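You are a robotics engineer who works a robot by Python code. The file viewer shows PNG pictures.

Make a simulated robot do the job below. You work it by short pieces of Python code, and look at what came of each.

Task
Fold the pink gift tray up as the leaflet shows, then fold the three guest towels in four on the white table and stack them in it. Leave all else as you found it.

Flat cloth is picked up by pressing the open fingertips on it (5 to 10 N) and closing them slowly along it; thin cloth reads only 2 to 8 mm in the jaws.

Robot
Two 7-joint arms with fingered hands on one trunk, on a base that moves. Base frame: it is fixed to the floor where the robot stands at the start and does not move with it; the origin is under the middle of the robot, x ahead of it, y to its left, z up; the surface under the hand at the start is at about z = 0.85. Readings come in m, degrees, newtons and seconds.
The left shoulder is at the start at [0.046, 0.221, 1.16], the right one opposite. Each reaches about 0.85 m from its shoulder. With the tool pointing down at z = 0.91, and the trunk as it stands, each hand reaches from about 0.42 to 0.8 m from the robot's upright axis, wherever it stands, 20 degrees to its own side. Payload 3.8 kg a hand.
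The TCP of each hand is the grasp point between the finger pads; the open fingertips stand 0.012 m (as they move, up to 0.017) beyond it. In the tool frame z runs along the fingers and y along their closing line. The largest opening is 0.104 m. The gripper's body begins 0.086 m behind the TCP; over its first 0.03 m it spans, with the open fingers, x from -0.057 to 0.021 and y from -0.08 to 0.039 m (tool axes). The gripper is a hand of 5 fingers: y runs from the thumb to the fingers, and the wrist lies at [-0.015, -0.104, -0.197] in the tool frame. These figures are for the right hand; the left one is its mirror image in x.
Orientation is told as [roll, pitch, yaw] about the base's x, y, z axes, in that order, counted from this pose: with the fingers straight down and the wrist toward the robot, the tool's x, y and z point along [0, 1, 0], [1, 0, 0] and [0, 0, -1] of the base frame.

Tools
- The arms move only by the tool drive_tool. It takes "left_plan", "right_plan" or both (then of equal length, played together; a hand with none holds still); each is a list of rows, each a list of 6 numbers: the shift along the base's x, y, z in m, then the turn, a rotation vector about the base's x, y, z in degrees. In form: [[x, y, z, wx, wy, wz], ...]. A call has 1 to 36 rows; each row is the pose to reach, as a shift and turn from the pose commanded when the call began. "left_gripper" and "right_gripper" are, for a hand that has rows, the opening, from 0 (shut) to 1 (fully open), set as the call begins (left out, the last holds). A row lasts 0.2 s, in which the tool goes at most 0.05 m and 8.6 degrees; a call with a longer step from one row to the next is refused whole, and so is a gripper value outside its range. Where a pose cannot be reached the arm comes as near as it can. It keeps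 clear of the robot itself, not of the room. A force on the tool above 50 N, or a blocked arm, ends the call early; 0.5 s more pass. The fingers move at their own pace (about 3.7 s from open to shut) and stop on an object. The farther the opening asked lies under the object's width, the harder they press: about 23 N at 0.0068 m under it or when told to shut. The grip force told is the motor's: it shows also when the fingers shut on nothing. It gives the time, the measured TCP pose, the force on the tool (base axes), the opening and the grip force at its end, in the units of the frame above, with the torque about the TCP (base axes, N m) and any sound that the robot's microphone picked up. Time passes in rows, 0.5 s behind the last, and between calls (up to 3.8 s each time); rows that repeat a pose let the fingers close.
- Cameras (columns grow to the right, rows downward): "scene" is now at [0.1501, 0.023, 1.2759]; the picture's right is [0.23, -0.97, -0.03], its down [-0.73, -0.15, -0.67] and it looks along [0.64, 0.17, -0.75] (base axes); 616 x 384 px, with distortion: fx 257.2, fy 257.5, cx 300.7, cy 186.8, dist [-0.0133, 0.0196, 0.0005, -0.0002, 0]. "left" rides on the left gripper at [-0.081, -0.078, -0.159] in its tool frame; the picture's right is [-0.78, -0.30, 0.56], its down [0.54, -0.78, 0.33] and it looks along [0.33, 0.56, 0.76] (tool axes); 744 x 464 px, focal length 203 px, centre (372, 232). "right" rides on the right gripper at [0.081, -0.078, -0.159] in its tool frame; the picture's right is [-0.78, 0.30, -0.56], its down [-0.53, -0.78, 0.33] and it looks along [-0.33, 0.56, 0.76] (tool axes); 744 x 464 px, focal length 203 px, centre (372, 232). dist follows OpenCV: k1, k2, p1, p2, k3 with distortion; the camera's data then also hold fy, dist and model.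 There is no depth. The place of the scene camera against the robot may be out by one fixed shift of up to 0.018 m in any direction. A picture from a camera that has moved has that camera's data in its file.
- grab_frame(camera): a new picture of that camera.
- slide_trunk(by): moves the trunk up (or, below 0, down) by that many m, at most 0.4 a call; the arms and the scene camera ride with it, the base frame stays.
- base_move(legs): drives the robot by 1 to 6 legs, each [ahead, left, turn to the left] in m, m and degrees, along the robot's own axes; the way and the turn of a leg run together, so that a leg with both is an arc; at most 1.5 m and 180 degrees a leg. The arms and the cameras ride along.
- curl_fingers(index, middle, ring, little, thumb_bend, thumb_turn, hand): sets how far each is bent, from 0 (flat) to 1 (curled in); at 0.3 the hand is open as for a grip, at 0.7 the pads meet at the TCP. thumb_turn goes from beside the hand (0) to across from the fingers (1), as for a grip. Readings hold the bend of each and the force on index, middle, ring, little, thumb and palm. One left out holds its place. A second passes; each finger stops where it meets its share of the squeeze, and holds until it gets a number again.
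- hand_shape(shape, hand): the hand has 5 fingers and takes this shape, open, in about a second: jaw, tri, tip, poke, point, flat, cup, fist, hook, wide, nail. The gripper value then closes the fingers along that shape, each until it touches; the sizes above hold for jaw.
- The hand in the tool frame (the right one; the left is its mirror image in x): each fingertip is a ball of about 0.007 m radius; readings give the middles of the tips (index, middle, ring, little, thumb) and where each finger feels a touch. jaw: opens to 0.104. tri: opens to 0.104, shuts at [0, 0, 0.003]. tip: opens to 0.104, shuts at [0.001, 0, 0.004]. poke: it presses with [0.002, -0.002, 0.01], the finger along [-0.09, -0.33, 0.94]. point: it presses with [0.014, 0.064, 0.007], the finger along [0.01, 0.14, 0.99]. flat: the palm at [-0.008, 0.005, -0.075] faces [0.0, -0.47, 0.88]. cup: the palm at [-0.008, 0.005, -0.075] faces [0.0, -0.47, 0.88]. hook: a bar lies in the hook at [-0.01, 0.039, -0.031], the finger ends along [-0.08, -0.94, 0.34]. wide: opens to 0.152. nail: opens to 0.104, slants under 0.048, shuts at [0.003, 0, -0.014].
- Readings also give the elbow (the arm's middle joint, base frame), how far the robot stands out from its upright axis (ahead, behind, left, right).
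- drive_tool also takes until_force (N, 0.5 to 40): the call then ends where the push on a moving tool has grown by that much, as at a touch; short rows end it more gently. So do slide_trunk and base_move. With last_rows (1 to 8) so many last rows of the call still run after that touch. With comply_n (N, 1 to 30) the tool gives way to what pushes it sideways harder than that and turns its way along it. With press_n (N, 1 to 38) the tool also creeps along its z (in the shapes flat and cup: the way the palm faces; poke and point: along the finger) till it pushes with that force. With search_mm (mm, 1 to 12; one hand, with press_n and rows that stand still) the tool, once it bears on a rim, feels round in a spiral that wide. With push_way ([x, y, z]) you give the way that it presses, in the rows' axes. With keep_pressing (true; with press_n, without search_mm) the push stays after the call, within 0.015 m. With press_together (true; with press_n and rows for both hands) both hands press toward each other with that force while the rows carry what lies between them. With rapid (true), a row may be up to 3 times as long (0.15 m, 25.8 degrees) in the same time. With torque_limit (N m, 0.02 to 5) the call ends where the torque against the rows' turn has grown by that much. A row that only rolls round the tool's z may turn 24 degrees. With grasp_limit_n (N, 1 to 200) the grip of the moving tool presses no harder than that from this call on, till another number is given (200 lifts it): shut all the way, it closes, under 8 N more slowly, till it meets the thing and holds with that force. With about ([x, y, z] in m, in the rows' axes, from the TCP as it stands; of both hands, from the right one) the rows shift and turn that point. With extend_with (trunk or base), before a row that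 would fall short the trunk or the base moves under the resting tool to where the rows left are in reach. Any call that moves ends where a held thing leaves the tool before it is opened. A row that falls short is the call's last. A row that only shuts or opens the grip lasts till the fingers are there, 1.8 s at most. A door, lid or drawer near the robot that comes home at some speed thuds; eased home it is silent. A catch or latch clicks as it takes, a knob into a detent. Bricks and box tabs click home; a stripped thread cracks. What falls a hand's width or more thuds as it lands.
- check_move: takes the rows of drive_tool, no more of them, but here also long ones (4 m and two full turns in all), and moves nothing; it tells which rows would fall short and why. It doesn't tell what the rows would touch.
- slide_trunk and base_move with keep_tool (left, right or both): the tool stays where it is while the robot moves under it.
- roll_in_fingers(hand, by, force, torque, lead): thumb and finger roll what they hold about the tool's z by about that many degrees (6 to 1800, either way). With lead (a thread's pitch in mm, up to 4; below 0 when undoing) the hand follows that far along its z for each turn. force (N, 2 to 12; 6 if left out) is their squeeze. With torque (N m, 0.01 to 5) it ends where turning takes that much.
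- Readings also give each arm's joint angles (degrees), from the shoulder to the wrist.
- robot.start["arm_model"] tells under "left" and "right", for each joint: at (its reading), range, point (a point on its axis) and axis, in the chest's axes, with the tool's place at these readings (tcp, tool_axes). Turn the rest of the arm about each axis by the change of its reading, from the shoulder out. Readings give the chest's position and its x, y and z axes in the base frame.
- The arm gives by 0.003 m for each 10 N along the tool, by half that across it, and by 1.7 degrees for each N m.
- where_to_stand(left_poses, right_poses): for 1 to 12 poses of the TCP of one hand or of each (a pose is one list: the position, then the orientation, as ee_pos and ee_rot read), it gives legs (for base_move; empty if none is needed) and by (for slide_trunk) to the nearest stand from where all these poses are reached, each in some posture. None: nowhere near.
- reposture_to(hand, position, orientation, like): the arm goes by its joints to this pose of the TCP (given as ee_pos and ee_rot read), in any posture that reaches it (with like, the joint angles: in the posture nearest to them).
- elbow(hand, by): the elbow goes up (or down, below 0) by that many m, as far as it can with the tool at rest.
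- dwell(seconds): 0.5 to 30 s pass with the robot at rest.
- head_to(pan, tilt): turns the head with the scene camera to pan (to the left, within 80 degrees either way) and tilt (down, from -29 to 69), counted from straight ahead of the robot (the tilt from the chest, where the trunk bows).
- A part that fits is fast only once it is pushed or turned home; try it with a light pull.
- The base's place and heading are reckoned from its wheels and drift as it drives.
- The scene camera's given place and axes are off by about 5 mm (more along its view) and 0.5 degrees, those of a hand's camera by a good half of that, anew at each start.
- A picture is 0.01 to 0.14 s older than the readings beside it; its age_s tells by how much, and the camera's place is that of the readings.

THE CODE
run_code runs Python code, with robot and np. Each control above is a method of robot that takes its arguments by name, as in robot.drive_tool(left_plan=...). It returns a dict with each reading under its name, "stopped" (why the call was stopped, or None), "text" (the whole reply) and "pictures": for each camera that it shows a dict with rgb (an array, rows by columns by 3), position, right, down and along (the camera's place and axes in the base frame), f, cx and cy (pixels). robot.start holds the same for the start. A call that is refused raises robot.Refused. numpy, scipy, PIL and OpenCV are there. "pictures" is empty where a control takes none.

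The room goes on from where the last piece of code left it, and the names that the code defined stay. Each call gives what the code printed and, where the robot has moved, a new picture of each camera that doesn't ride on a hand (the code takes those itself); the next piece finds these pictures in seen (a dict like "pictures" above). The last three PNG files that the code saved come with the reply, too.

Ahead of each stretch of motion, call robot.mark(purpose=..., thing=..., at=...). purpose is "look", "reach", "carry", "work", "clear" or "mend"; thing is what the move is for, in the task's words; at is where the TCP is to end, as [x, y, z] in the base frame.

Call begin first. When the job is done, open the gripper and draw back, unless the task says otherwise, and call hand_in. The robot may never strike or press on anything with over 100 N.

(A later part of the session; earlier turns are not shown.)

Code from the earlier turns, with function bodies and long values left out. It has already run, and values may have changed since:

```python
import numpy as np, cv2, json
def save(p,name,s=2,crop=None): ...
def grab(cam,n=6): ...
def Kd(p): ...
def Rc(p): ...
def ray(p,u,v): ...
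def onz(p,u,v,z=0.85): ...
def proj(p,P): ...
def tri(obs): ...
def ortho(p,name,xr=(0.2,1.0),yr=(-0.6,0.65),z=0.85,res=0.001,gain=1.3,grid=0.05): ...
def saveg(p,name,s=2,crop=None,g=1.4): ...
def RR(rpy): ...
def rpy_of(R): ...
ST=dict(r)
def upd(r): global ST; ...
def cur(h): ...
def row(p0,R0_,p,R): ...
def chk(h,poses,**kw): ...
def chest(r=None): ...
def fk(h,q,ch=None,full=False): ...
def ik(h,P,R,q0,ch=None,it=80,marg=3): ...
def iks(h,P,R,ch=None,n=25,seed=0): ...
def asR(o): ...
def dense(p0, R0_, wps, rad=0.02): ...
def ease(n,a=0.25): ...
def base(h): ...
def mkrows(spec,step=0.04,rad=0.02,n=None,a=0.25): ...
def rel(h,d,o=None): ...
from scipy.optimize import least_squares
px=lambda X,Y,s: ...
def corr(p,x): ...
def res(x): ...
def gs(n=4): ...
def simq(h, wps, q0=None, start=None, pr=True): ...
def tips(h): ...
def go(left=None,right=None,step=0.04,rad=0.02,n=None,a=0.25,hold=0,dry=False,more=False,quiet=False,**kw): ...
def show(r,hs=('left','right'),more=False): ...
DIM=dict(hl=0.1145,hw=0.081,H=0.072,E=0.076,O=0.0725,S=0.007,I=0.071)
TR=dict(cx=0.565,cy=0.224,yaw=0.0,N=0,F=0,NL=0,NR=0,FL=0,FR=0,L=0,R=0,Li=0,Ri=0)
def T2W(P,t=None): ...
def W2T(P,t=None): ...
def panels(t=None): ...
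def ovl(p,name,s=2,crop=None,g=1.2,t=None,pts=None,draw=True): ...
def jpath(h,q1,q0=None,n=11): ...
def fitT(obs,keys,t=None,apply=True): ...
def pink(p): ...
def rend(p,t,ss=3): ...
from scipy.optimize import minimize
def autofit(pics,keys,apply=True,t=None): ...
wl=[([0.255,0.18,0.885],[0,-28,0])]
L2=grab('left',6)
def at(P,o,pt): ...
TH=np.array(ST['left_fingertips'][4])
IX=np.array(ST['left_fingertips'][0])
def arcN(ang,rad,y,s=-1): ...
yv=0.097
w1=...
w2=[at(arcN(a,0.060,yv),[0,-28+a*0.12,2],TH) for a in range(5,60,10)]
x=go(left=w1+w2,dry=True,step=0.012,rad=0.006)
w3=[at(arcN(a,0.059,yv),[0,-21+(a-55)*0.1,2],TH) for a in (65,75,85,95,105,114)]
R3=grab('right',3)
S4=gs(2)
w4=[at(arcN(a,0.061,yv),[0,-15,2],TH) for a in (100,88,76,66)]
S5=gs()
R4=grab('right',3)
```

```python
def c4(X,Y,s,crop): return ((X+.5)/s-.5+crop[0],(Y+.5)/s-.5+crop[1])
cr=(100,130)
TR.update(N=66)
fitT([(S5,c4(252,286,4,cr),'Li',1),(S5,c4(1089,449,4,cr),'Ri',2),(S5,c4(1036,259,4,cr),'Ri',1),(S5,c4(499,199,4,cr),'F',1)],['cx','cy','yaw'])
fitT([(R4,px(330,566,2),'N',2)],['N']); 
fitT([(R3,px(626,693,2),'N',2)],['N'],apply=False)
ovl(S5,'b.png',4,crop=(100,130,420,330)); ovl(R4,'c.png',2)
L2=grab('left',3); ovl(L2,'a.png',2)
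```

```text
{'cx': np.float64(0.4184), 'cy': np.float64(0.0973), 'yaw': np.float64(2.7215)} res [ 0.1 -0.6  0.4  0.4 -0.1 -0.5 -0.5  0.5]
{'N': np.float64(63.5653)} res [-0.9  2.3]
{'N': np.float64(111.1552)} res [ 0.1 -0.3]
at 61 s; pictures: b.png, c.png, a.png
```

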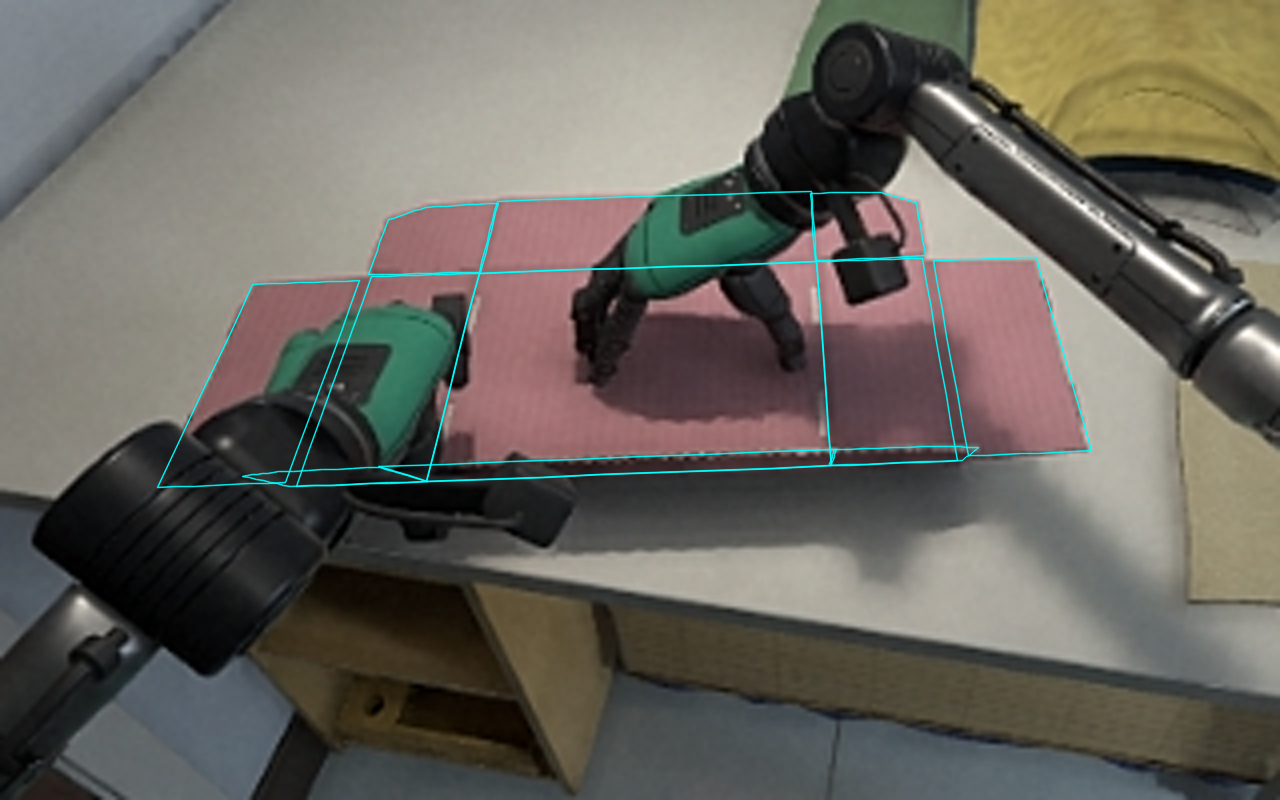

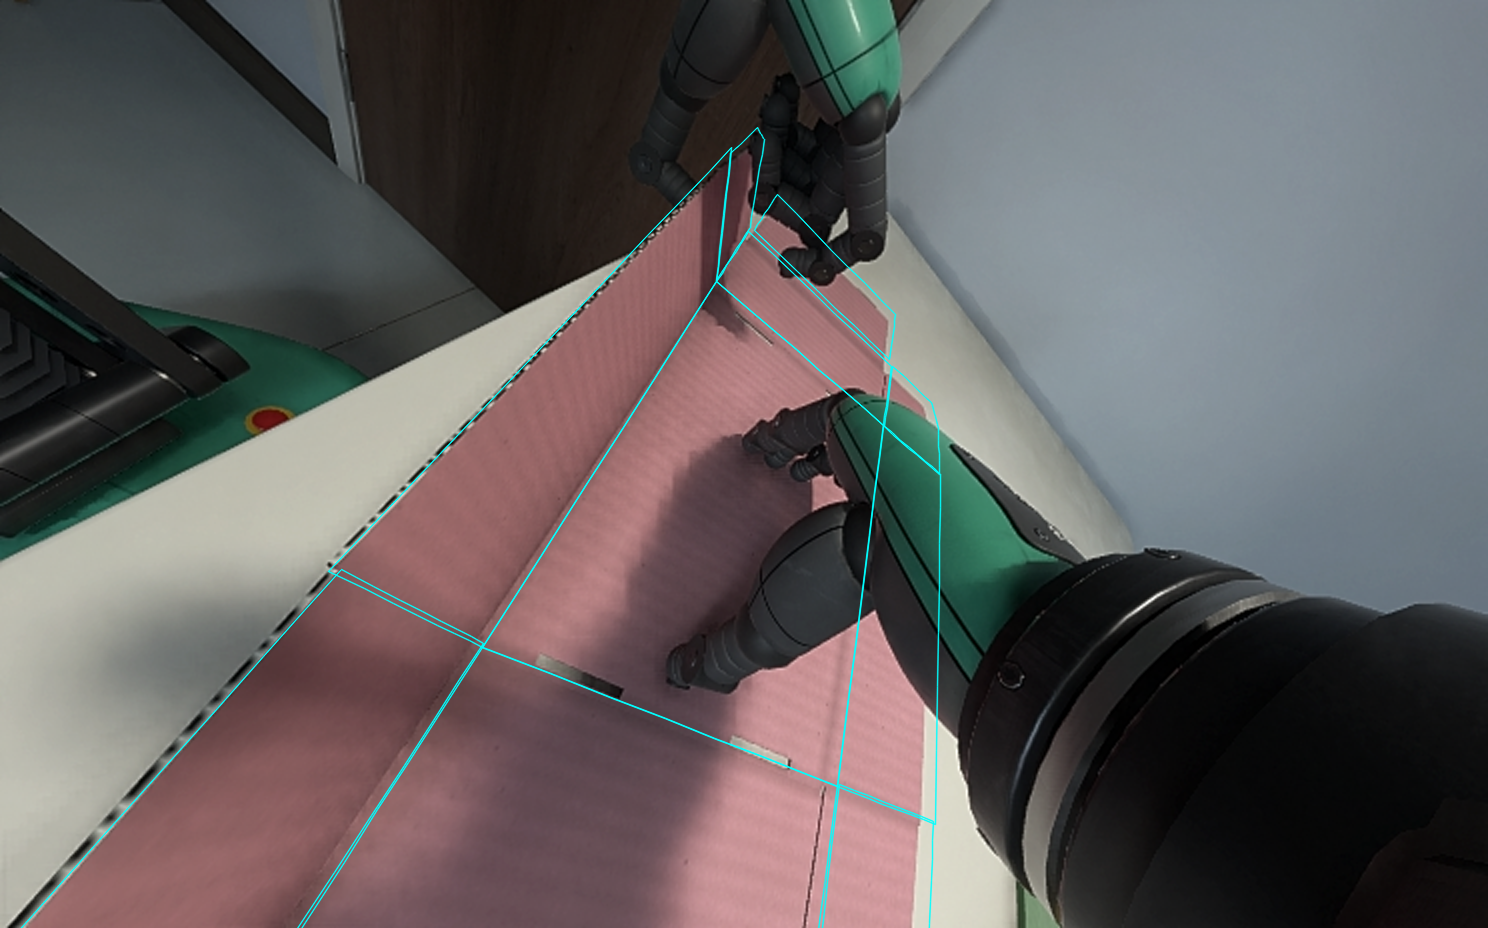

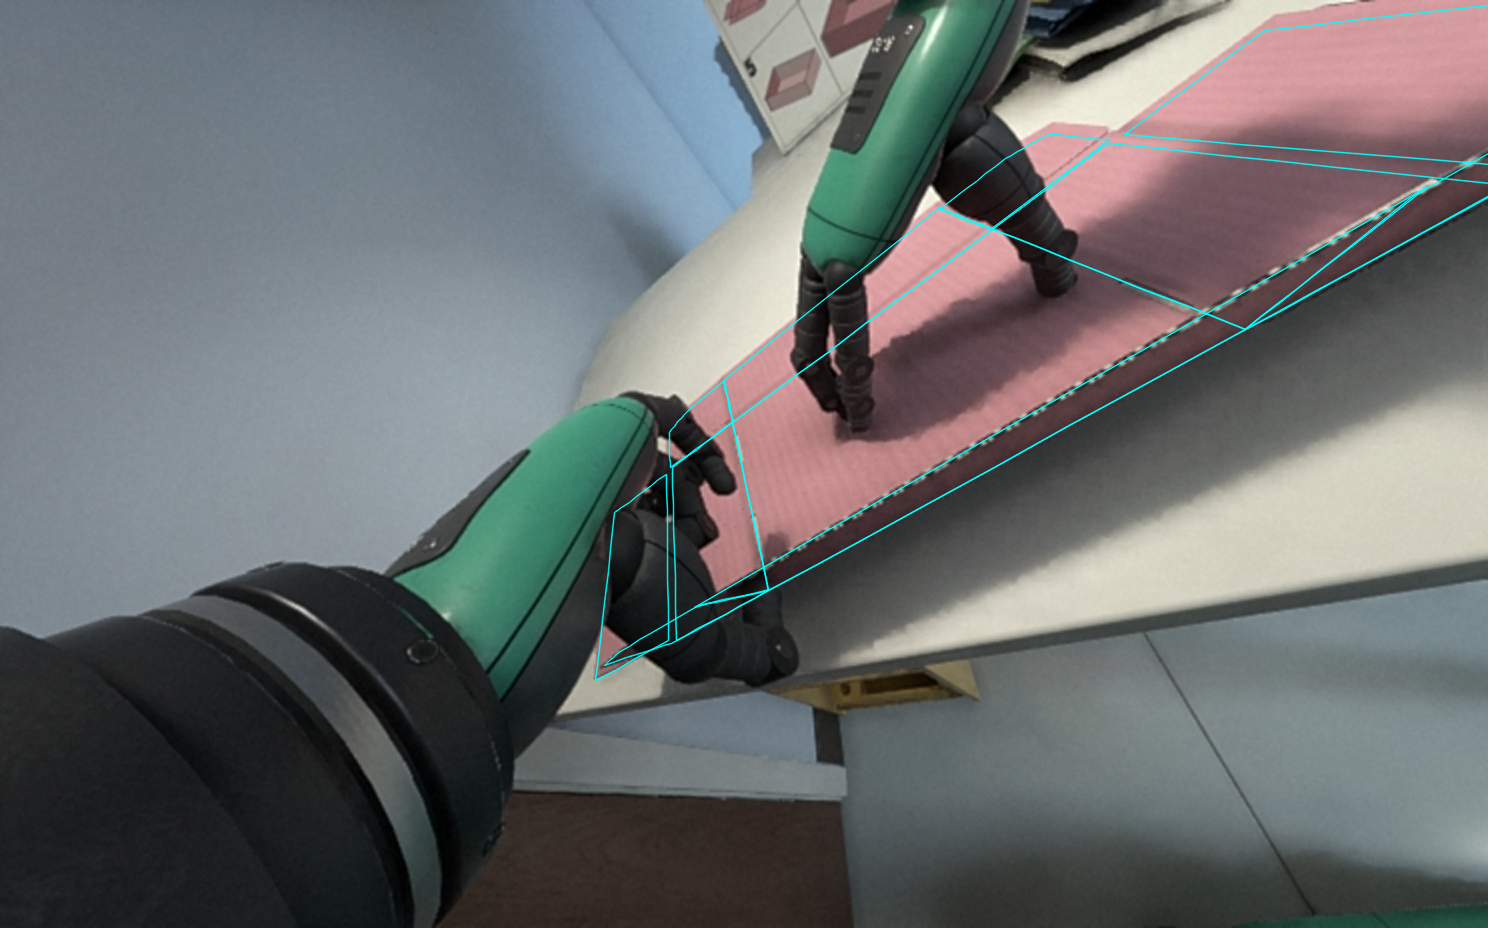

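```python
def rehold(h,dT,F=13,o=None,lift=0.007):
    d=T2W(dT)-T2W([0,0,0])
    go(**{h:[rel(h,[0,0,lift+0.002]),rel(h,d+[0,0,lift+0.002],o),rel(h,d+[0,0,0.003],o)]},step=0.02,rad=0.004,quiet=True)
    return go(**{h:[rel(h,[0,0,0])]},n=1,hold=3,press_n=F,push_way=[0,0,-1],keep_pressing=True,more=False)
robot.mark(purpose="work", thing="near long wall of the pink gift tray, creased past upright", at=[float(v) for v in at(arcN(132,0.059,0.088),[0,-15,2],TH)[0]])
r=rehold('right',[0.02,0,0])
yv=0.088
w3=[at(arcN(a,0.059,yv),[0,-15,2],TH) for a in (68,80,92,104,116,126,133)]
r=go(left=w3,step=0.014,rad=0.006,hold=1,more=True)
R3=grab('right',3); S4=gs(2); TR['N']=138
ovl(R3,'a.png',2); ovl(S4,'b.png',4,crop=(100,130,420,330))
print(W2T(tips('left')[4]))
```

```text
t 62.8 stopped: 
  right pos [0.428, 0.0597, 0.8586] rot [0.0, -1.4, 92.8] F [-3.0, -1.4, 14.0] T [-0.19, -0.04, -0.12] w 0.0959 g 0.1 ff [0.0, 5.8, 0.1, 0.0, 8.0, 0.0]
  * left_mean force [0.11, -0.11, 0.2]
  * right_mean force [-2.62, -0.69, 10.87]
  * right_still pressing with 13
  * right_touch [None, [-0.0092, 0.062, 0.0117], None, None, [0.004, -0.064, 0.0078]]
t 65.0 stopped: 
  left pos [0.4035, 0.1841, 0.887] rot [-0.1, -14.7, 2.2] F [-2.6, 0.2, 1.7] T [0.05, 0.1, 0.01] w 0.0437 g 0.1 ff [0.0, 0.0, 0.1, 0.0, 3.0, 0.0]
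    q [6.9, 29.8, -23.6, 114.3, -0.6, -61.4, 39.2] elb [-0.028, 0.356, 0.998] tips [[-0.0014, 0.0291, -0.0138], [0.0099, -0.0052, -0.0472], [0.0245, -0.0082, -0.0564], [0.0375, -0.0074, -0.0618], [-0.0013, -0.0298, -0.0145]] bend [0.62, 0.93, 0.95, 0.96, 0.4, 1.0]
  * left_touch [None, None, None, None, [0.0025, -0.0253, -0.007]]
  * right_still pressing with 13
  * right_touch [None, [-0.0075, 0.0622, 0.0101], None, None, [0.003, -0.0659, 0.0085]]
[-0.04328074  0.08642515  0.04346557]
at 65 s; pictures: scene, a.png, b.png
```

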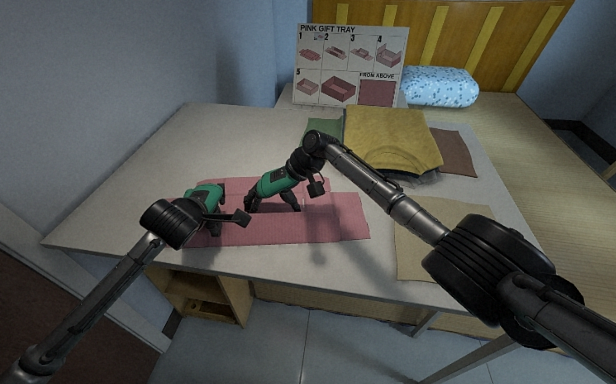

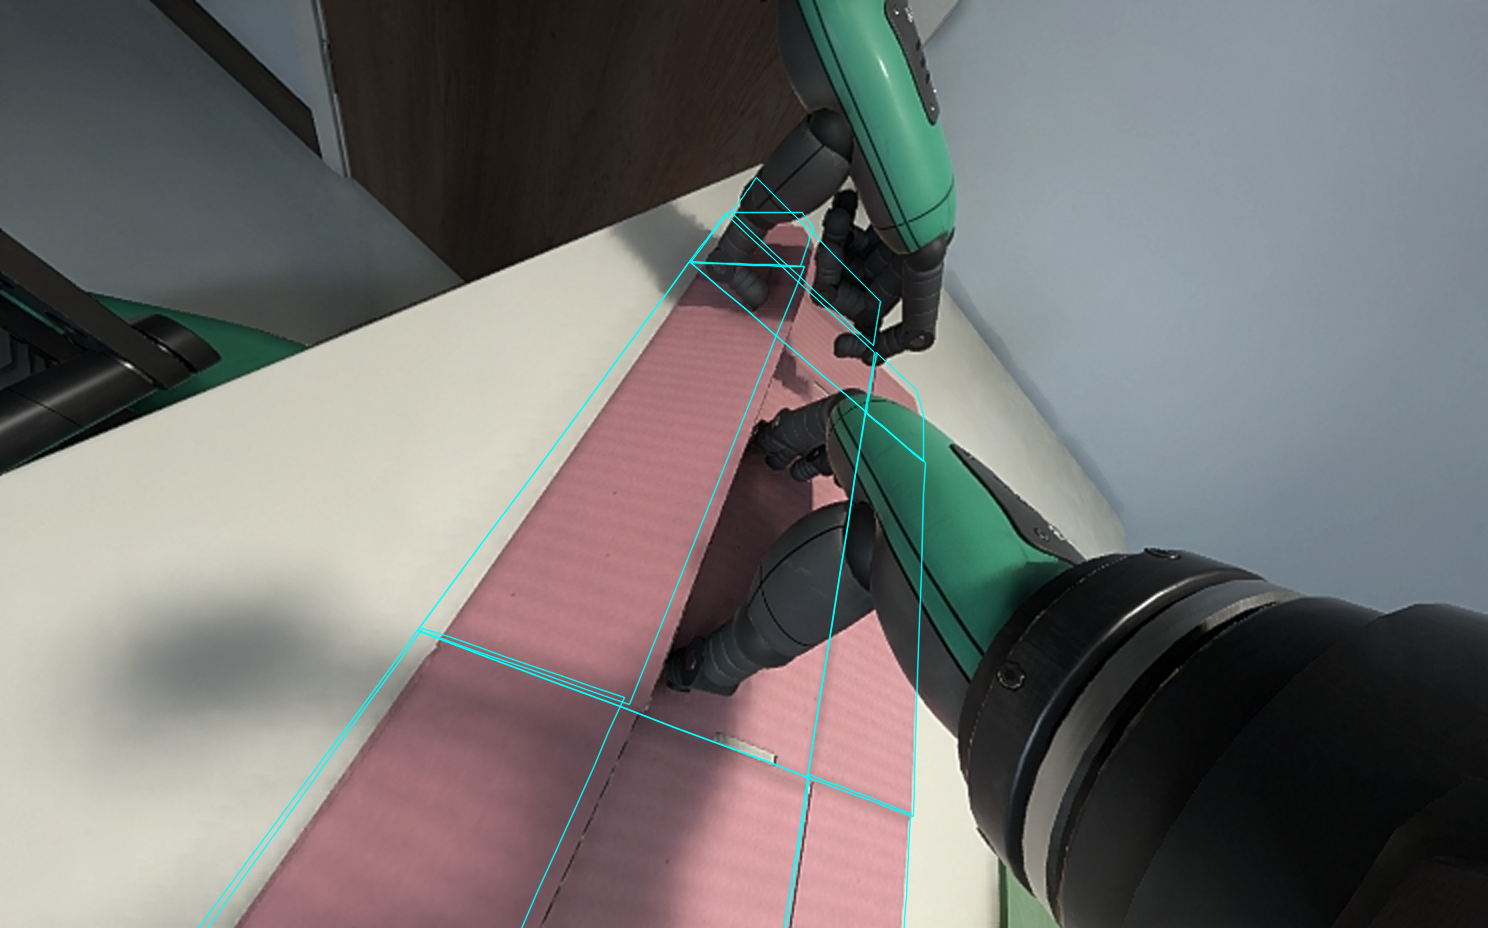

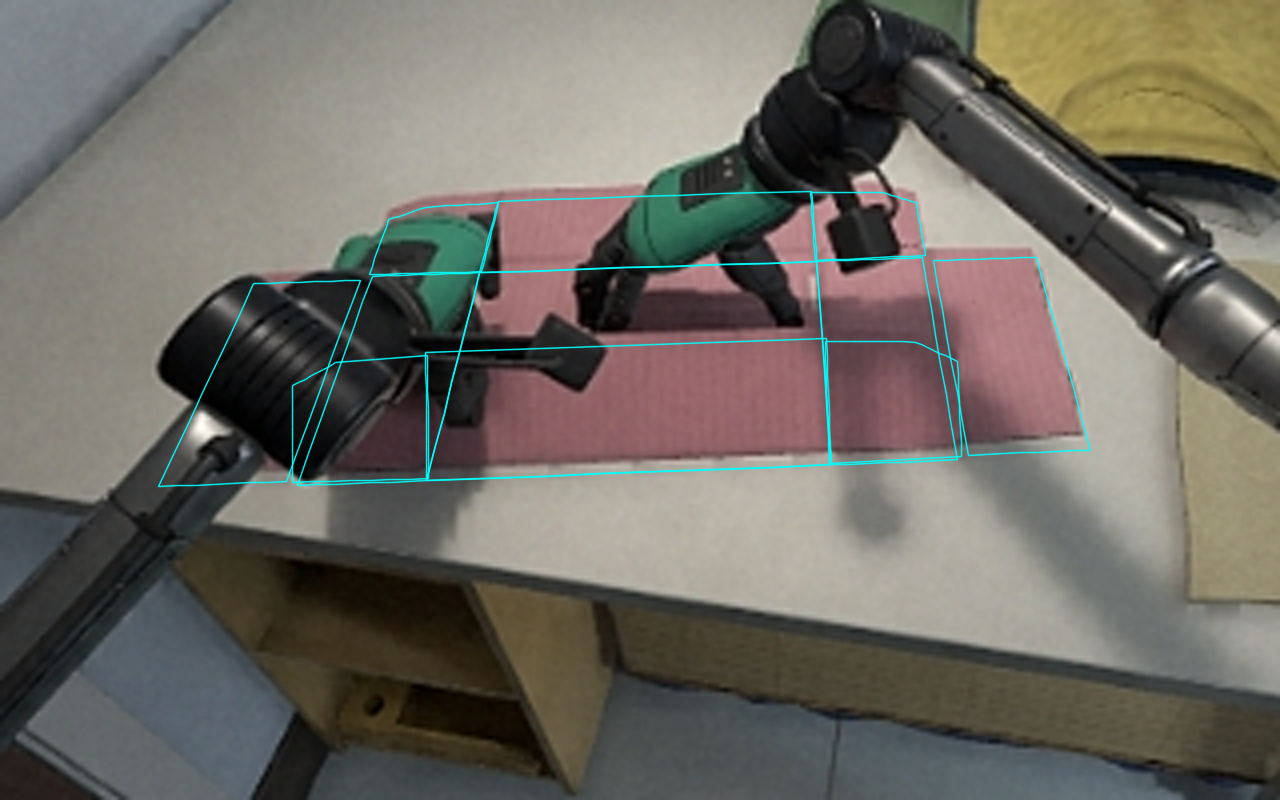

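```python
TR.update(N=137)
fitT([(S4,c4(1082,434,4,cr),'Ri',2),(S4,c4(1031,250,4,cr),'Ri',1),(S4,c4(500,190,4,cr),'F',1),(S4,c4(388,208,4,cr),'FL',3)],['cx','cy','yaw'])
fitT([(R3,px(648,708,2),'N',2)],['N'])
robot.mark(purpose="reach", thing="far long wall of the pink gift tray", at=[0.565,0.18,0.85])
w4=[at(arcN(a,0.061,yv),[0,-15,2],TH) for a in (115,98,80,72)]+[at(T2W([-0.105,yv,0.095]),[0,-10,2],TH),at(T2W([-0.02,yv,0.115]),[0,3,0],TH)]
r=go(left=w4,step=0.025,rad=0.008,more=True)
S5=gs(); R4=grab('right',3); L2=grab('left',3); TR['N']=85
ovl(S5,'b.png',4,crop=(100,130,420,330)); ovl(R4,'c.png',2); ovl(L2,'a.png',2)
```

```text
{'cx': np.float64(0.429), 'cy': np.float64(0.1), 'yaw': np.float64(2.4356)} res [ 0.1  0.5 -0.2 -0.7 -0.4  0.1  0.6  0. ]
{'N': np.float64(129.758)} res [ 2.3 -4.3]
t 67.3 stopped: 
  left pos [0.4321, 0.1862, 0.9472] rot [-0.1, 3.5, 0.2] F [0.1, -0.2, -0.2] T [0.02, 0.01, 0.01] w 0.0437 g 0.1 ff [0.0, 0.0, 0.0, 0.0, 0.0, 0.0]
    q [28.6, 25.4, -22.3, 104.0, 20.1, -86.8, 26.3] elb [0.068, 0.336, 1.0248] tips [[-0.0014, 0.0291, -0.0138], [0.0099, -0.0052, -0.0472], [0.0245, -0.0082, -0.0564], [0.0375, -0.0074, -0.0618], [-0.0012, -0.0297, -0.0155]] bend [0.62, 0.93, 0.95, 0.96, 0.41, 1.0]
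  * right_still pressing with 13
  * right_touch [None, [-0.0085, 0.0617, 0.0113], None, None, [0.0031, -0.0641, 0.0077]]
at 68 s; pictures: scene, b.png, c.png, a.png
```

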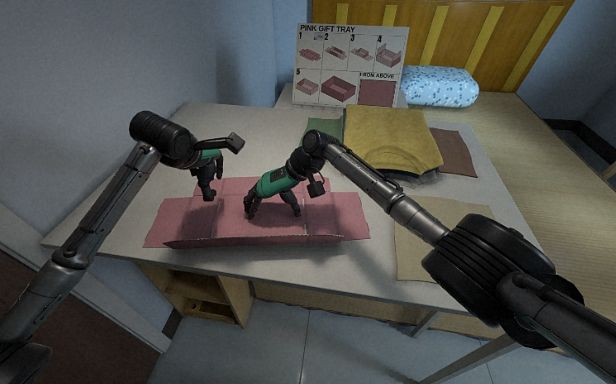

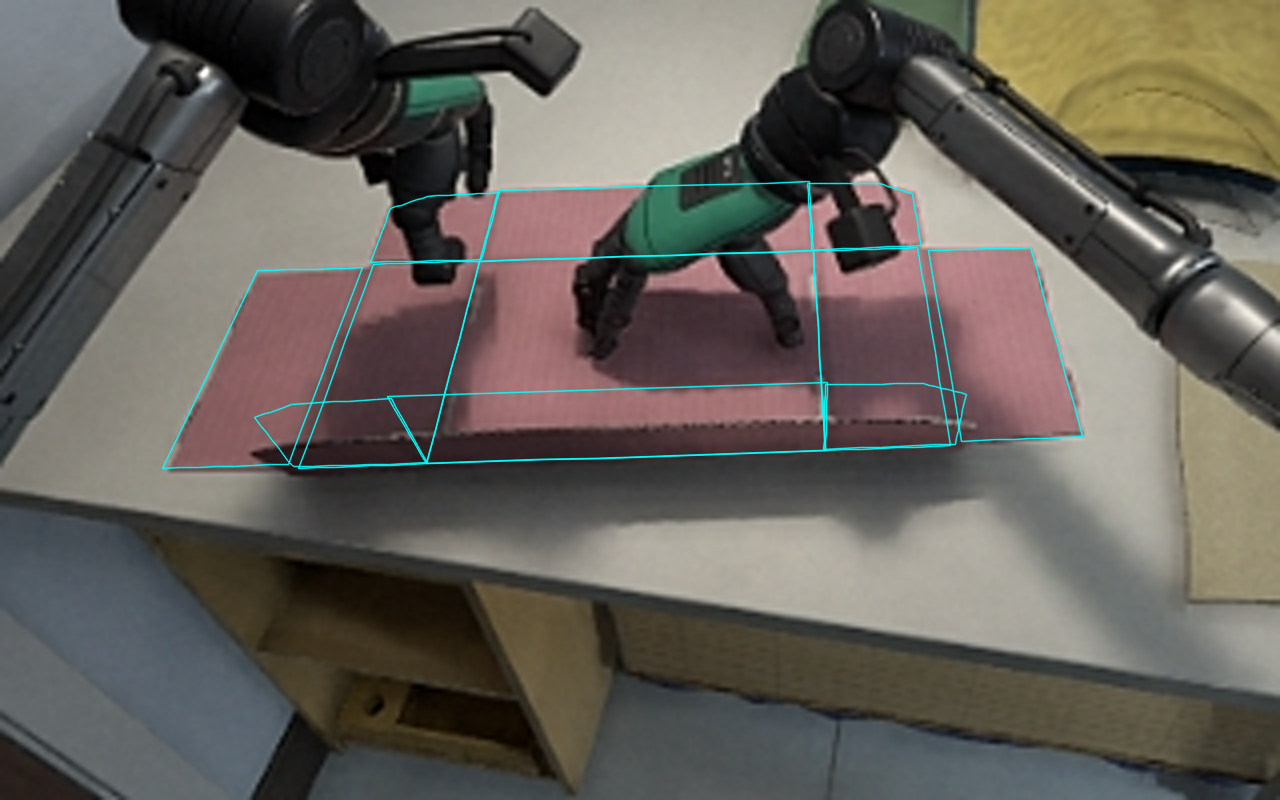

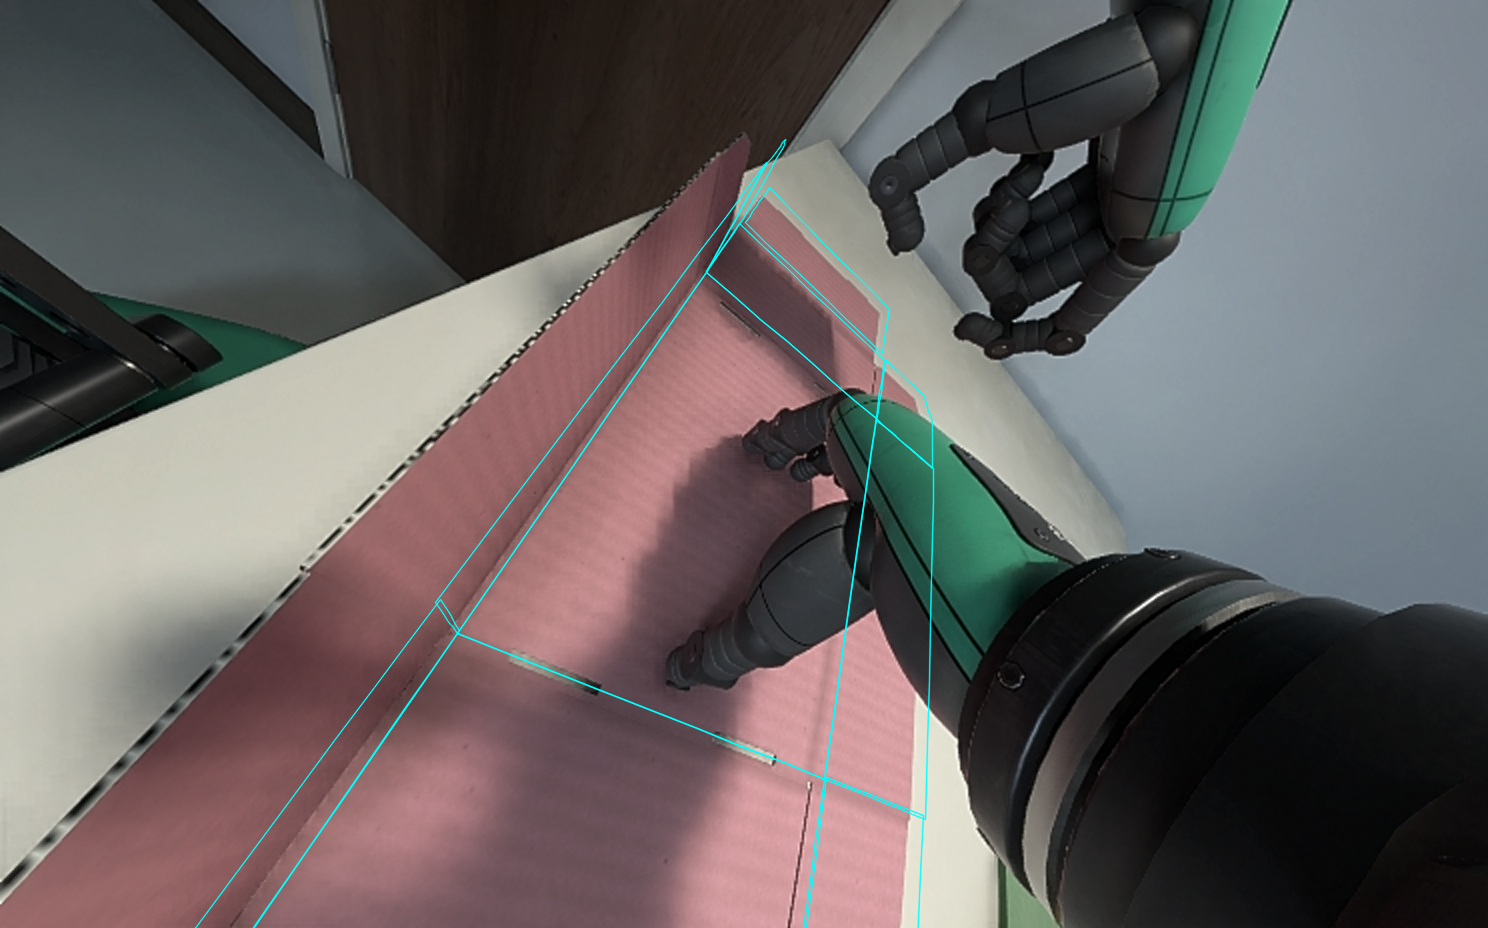

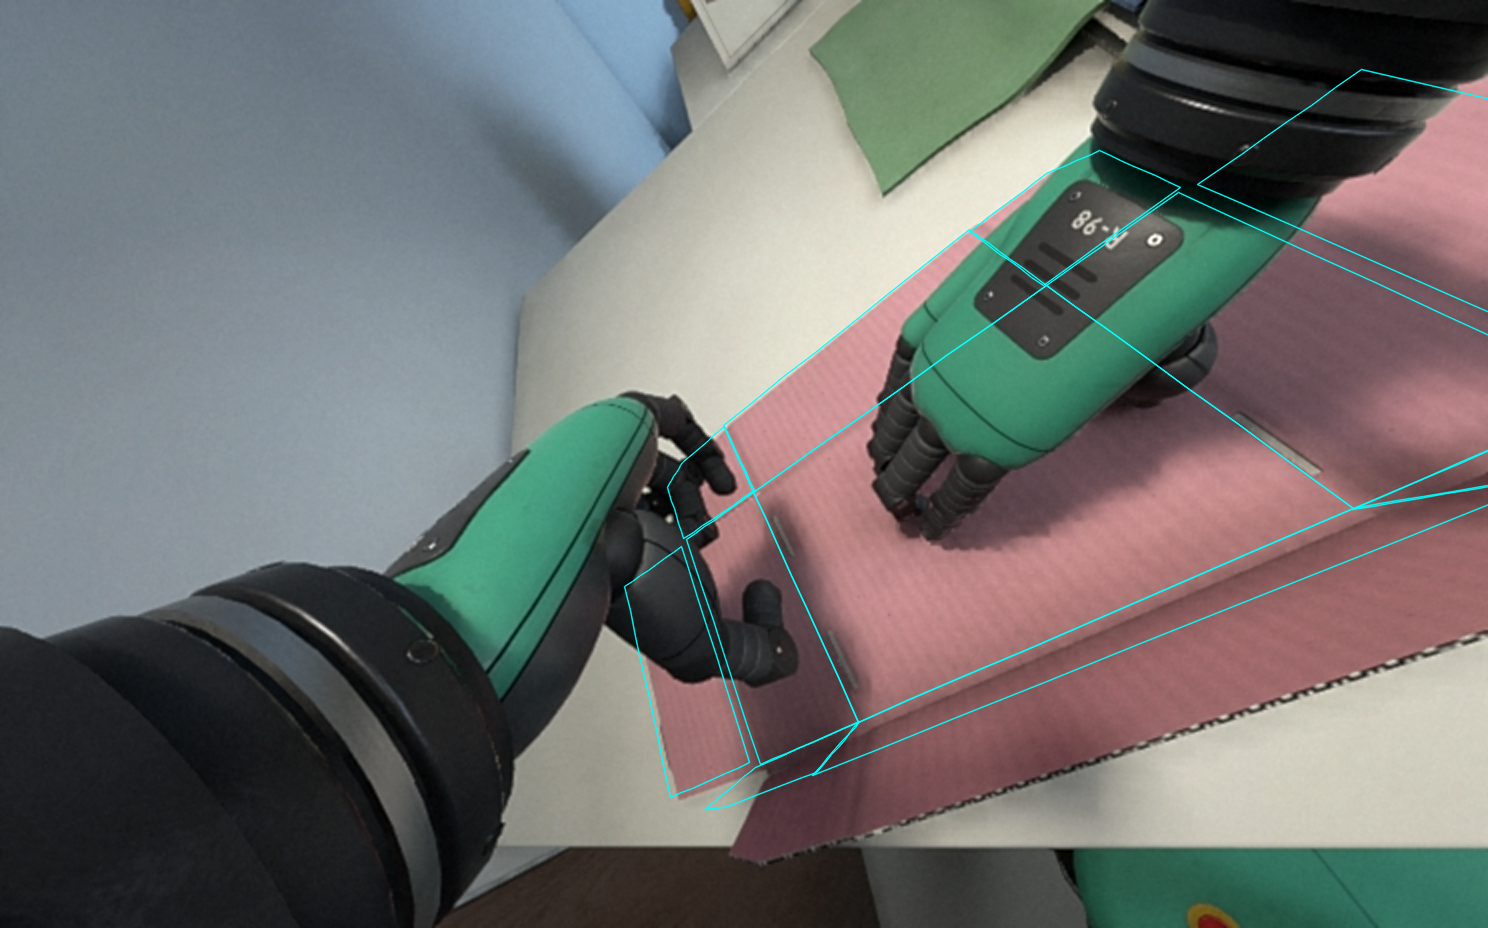

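```python
TR.update(N=66)
fitT([(R4,px(304,568,2),'N',2)],['N']); 
fitT([(S5,c4(251,454,4,cr),'NL',3),(S5,c4(976,426,4,cr),'NR',3)],['N'],apply=False)
fitT([(L2,px(731,854,2),'NL',3),(L2,px(761,864,2),'NL',2)],['N'],apply=False)
R5=grab('right',3); L3=grab('left',3)
d=np.abs(R5['rgb'].astype(int)-R4['rgb'].astype(int)).sum(2); print(d.max(),(d>60).sum())
saveg(R5,'a.png',4,crop=(0,200,350,464),g=1.4)
saveg(R4,'b.png',10,crop=(410,40,600,190),g=2)
```

```text
{'N': np.float64(68.1812)} res [ 2.8 -7.3]
{'N': np.float64(65.3354)} res [-1.4 -0.5 -1.5  0.4]
{'N': np.float64(62.4246)} res [-3.1  1.  -2.9  2.5]
544 6169
at 70 s; pictures: a.png, b.png
```

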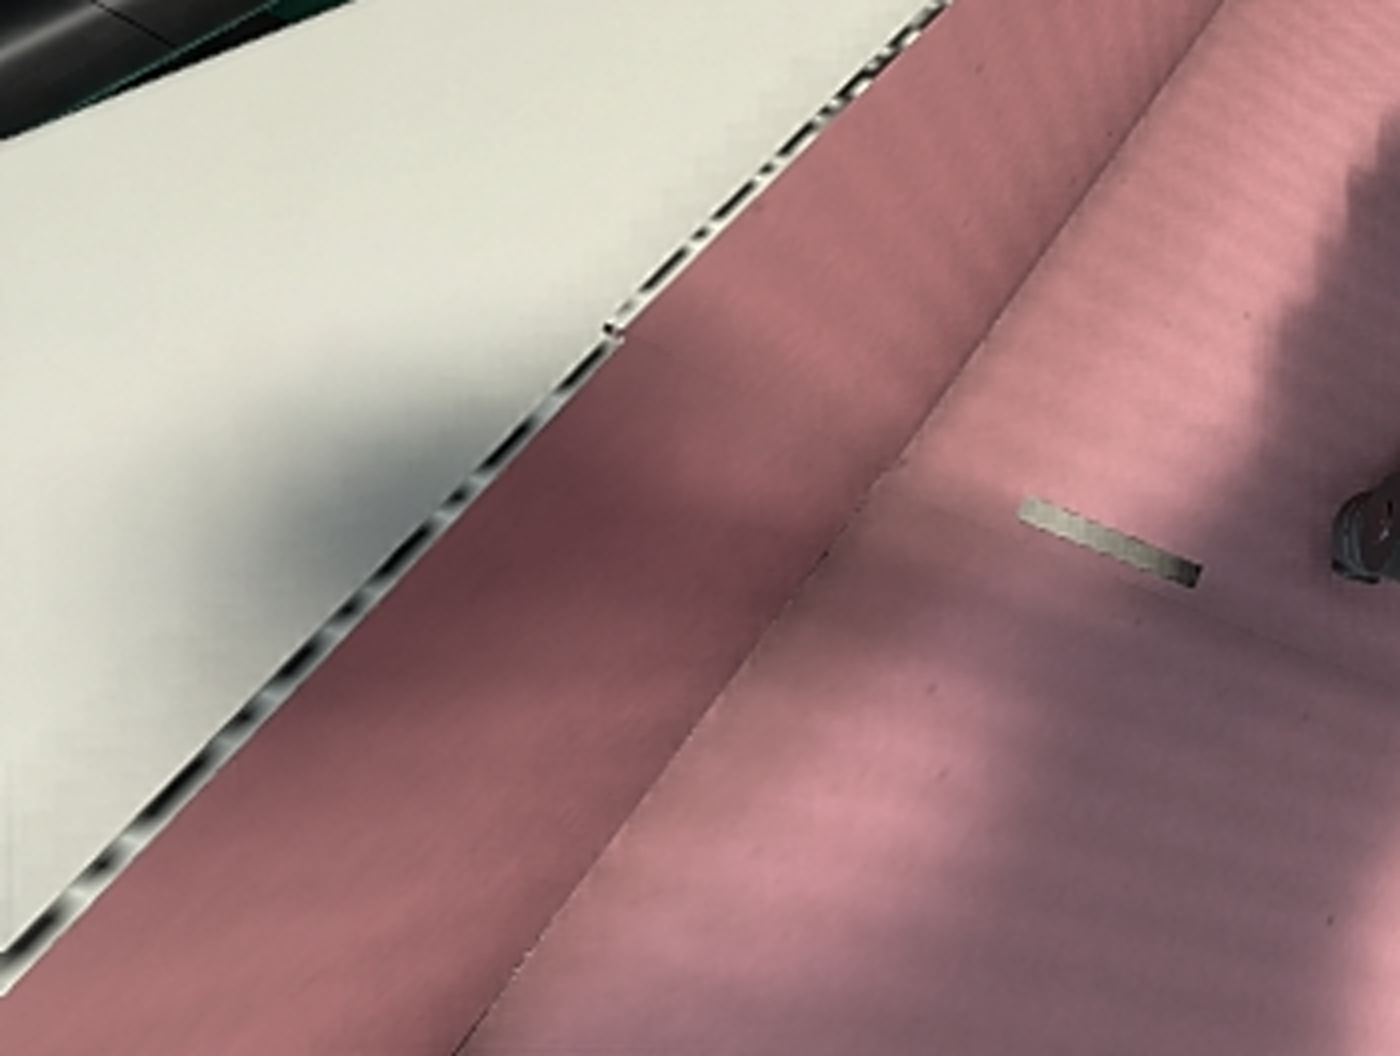

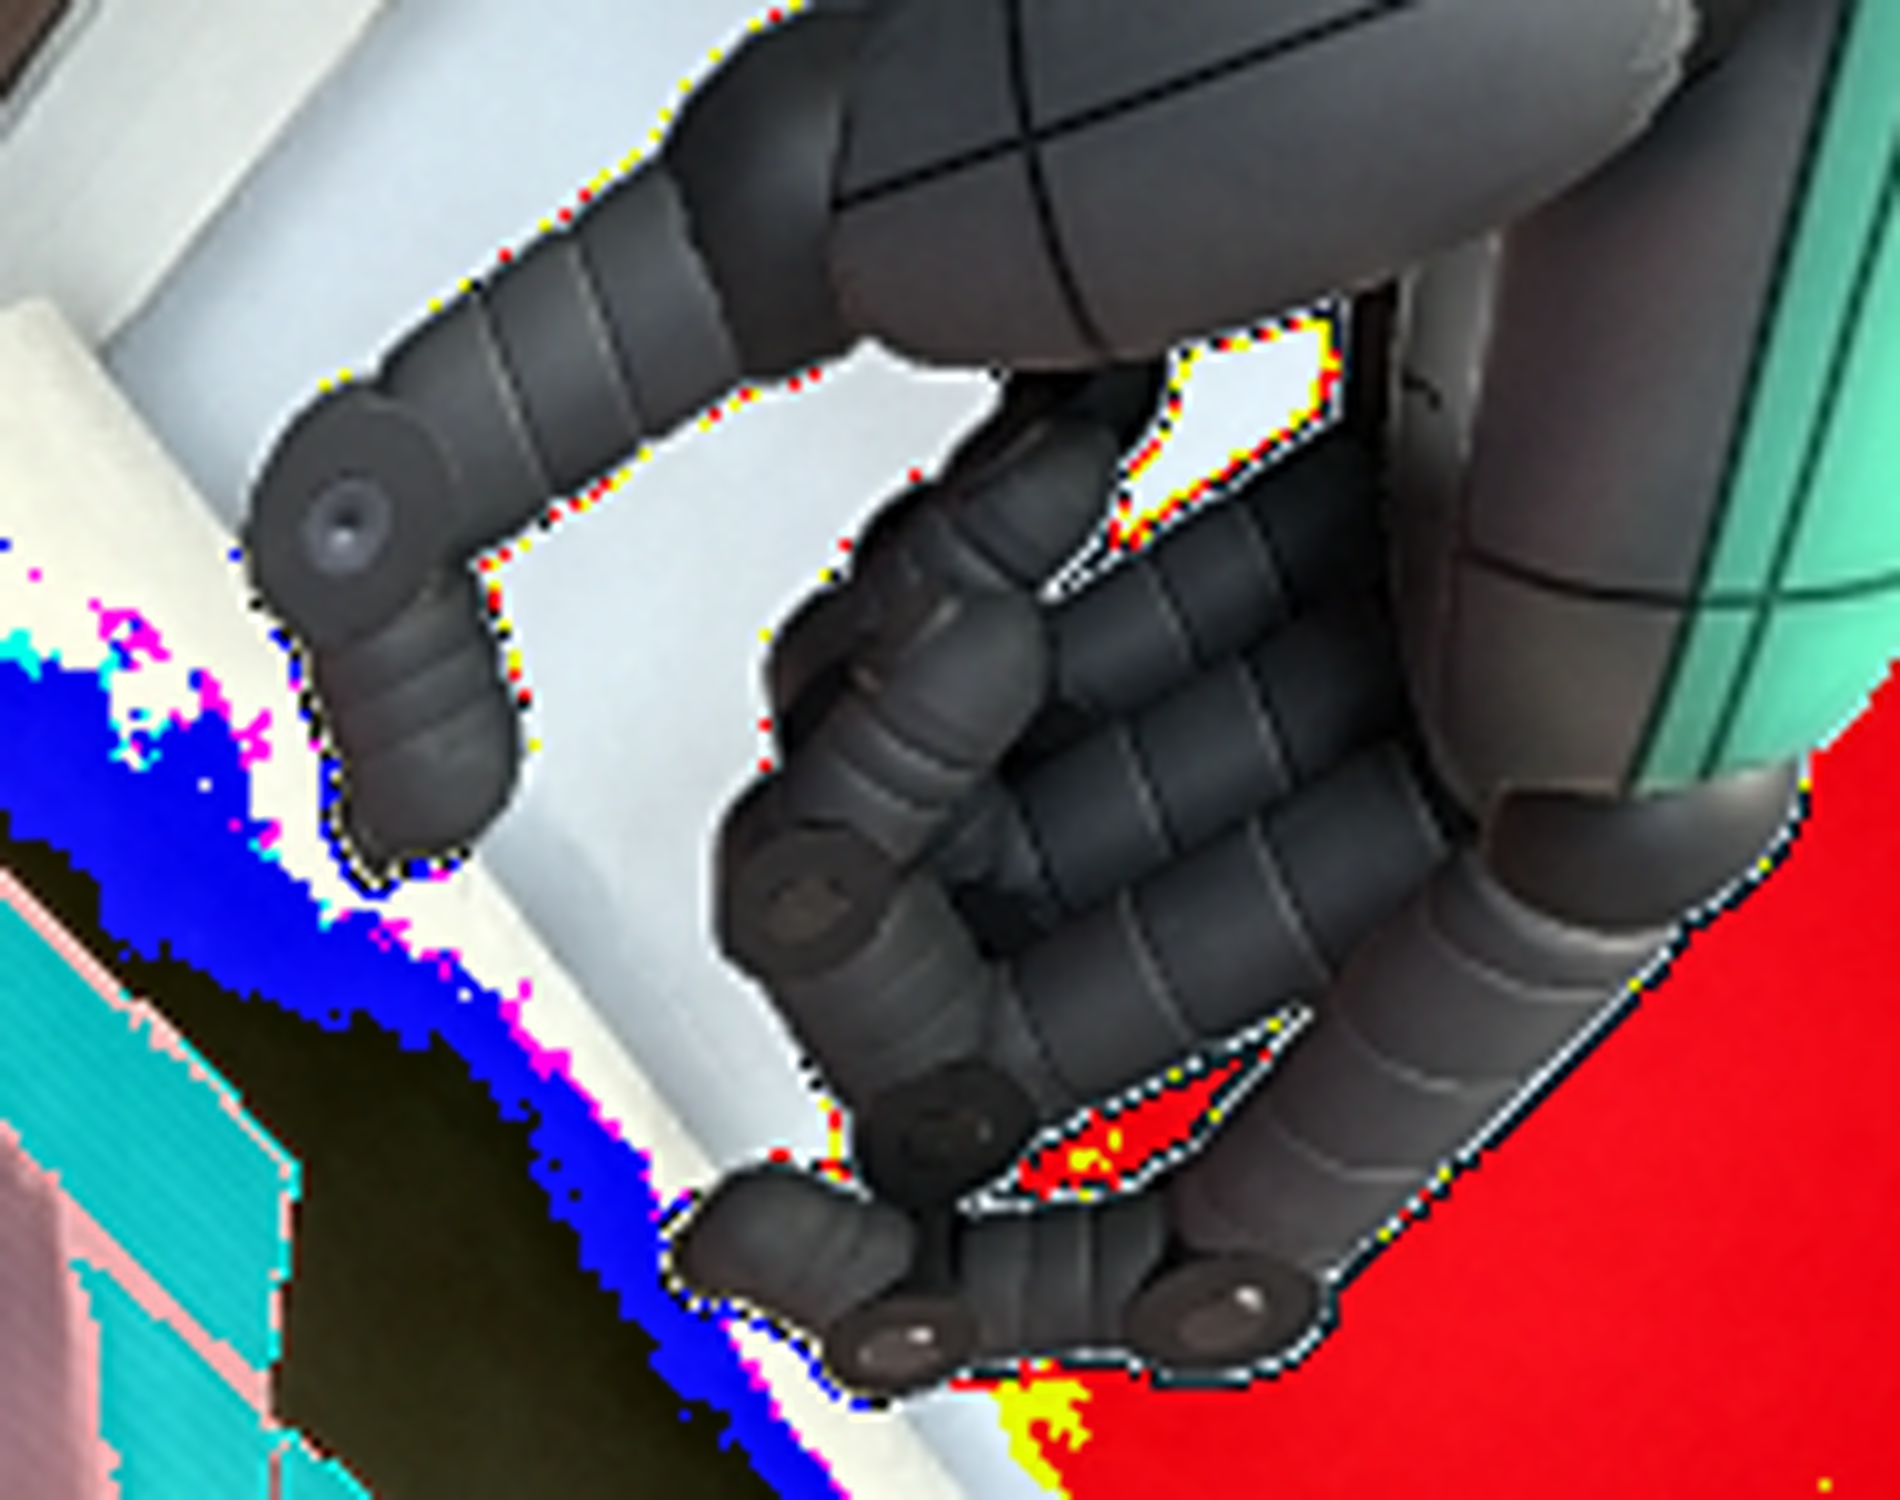

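```python
TR.update(N=65,cy=0.099)
def saveg(p,name,s=2,crop=None,g=1.4): save(np.clip(p['rgb']*float(g),0,255).astype(np.uint8),name,s,crop)
def press(h,F,hold=3,**k): return go(**{h:[rel(h,[0,0,0])]},n=1,hold=hold,press_n=F,push_way=[0,0,-1],keep_pressing=True,**k)
def unhold_to(h,PT,o,lift=0.014):
    # waypoints: straight up off the board, across, and down to just over it
    p,R=cur(h); P=T2W([PT[0],PT[1],0]); z=p[2]
    return [([p[0],p[1],z+lift],base(h)[1]),([P[0],P[1],z+lift],o),([P[0],P[1],z+0.003],o)]
robot.mark(purpose="reach", thing="far long wall of the pink gift tray, with the base held", at=[0.56,0.135,0.845])
oL=[0,6,2.4]
wl=[at(T2W([0.10,0.06,0.075]),oL,IX),at(T2W([0.168,0.04,0.045]),oL,IX),at(T2W([0.168,0.04,0.018]),oL,IX)]
x=go(left=wl,dry=True)
r=go(right=unhold_to('right',[-0.041,-0.036],[0,-1.0,92.4]),step=0.012,rad=0.002,a=0,hold=1)
r=press('right',15)
if 'every row' in x['text']: r=go(left=wl,step=0.03,rad=0.02,more=True)
S5=gs(); R4=grab('right',3); L2=grab('left',3)
ovl(S5,'b.png',4,crop=(100,110,420,310)); ovl(R4,'c.png',2); ovl(L2,'a.png',2)
```

```text
6 rows; every row is in reach
left fingertips at the last pose, as now bent (base frame): [[0.594, 0.146, 0.867], [0.564, 0.155, 0.903], [0.561, 0.17, 0.913], [0.561, 0.182, 0.919], [0.537, 0.143, 0.874]]
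t 71.2 stopped: 
  right pos [0.3891, 0.0612, 0.8593] rot [-0.1, -1.2, 92.4] F [-0.1, -0.2, 1.6] T [-0.03, 0.0, 0.0] w 0.104 g 0.1 ff [0.1, 0.6, 0.1, 0.1, 0.6, 0.0]
  * right_touch [None, [-0.0071, 0.0622, 0.0121], None, None, [-0.0006, -0.0599, 0.0088]]
t 72.3 stopped: 
  right pos [0.3896, 0.0614, 0.8578] rot [-0.2, -1.4, 92.4] F [-0.8, -1.9, 14.5] T [0.16, -0.06, -0.04] w 0.1032 g 0.1 ff [0.0, 8.5, 0.0, 0.1, 5.9, 0.0]
  * left_mean force [0.26, -0.04, 0.03]
  * right_mean force [-0.78, -1.04, 10.04]
  * right_still pressing with 15
  * right_touch [None, [-0.0079, 0.0609, 0.0112], None, None, [0.0002, -0.0612, 0.0072]]
t 74.9 stopped: 
  left pos [0.5638, 0.1455, 0.8557] rot [-0.1, 6.2, 2.5] F [0.2, 0.0, 0.2] T [0.0, 0.05, 0.0] w 0.0437 g 0.1 ff [0.1, 0.0, 0.1, 0.0, 0.1, 0.0]
    q [51.9, 6.2, -28.8, 47.0, 14.7, -62.0, 21.3] elb [0.1631, 0.2382, 1.0841] tips [[-0.0014, 0.0291, -0.0138], [0.0099, -0.0052, -0.0472], [0.0245, -0.0082, -0.0564], [0.0375, -0.0074, -0.0618], [-0.0012, -0.0297, -0.0155]] bend [0.62, 0.93, 0.95, 0.96, 0.41, 1.0]
  * right_still pressing with 15
  * right_touch [None, [-0.0078, 0.0618, 0.0116], None, None, [0.0011, -0.0614, 0.0071]]
at 75 s; pictures: scene, b.png, c.png, a.png
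```

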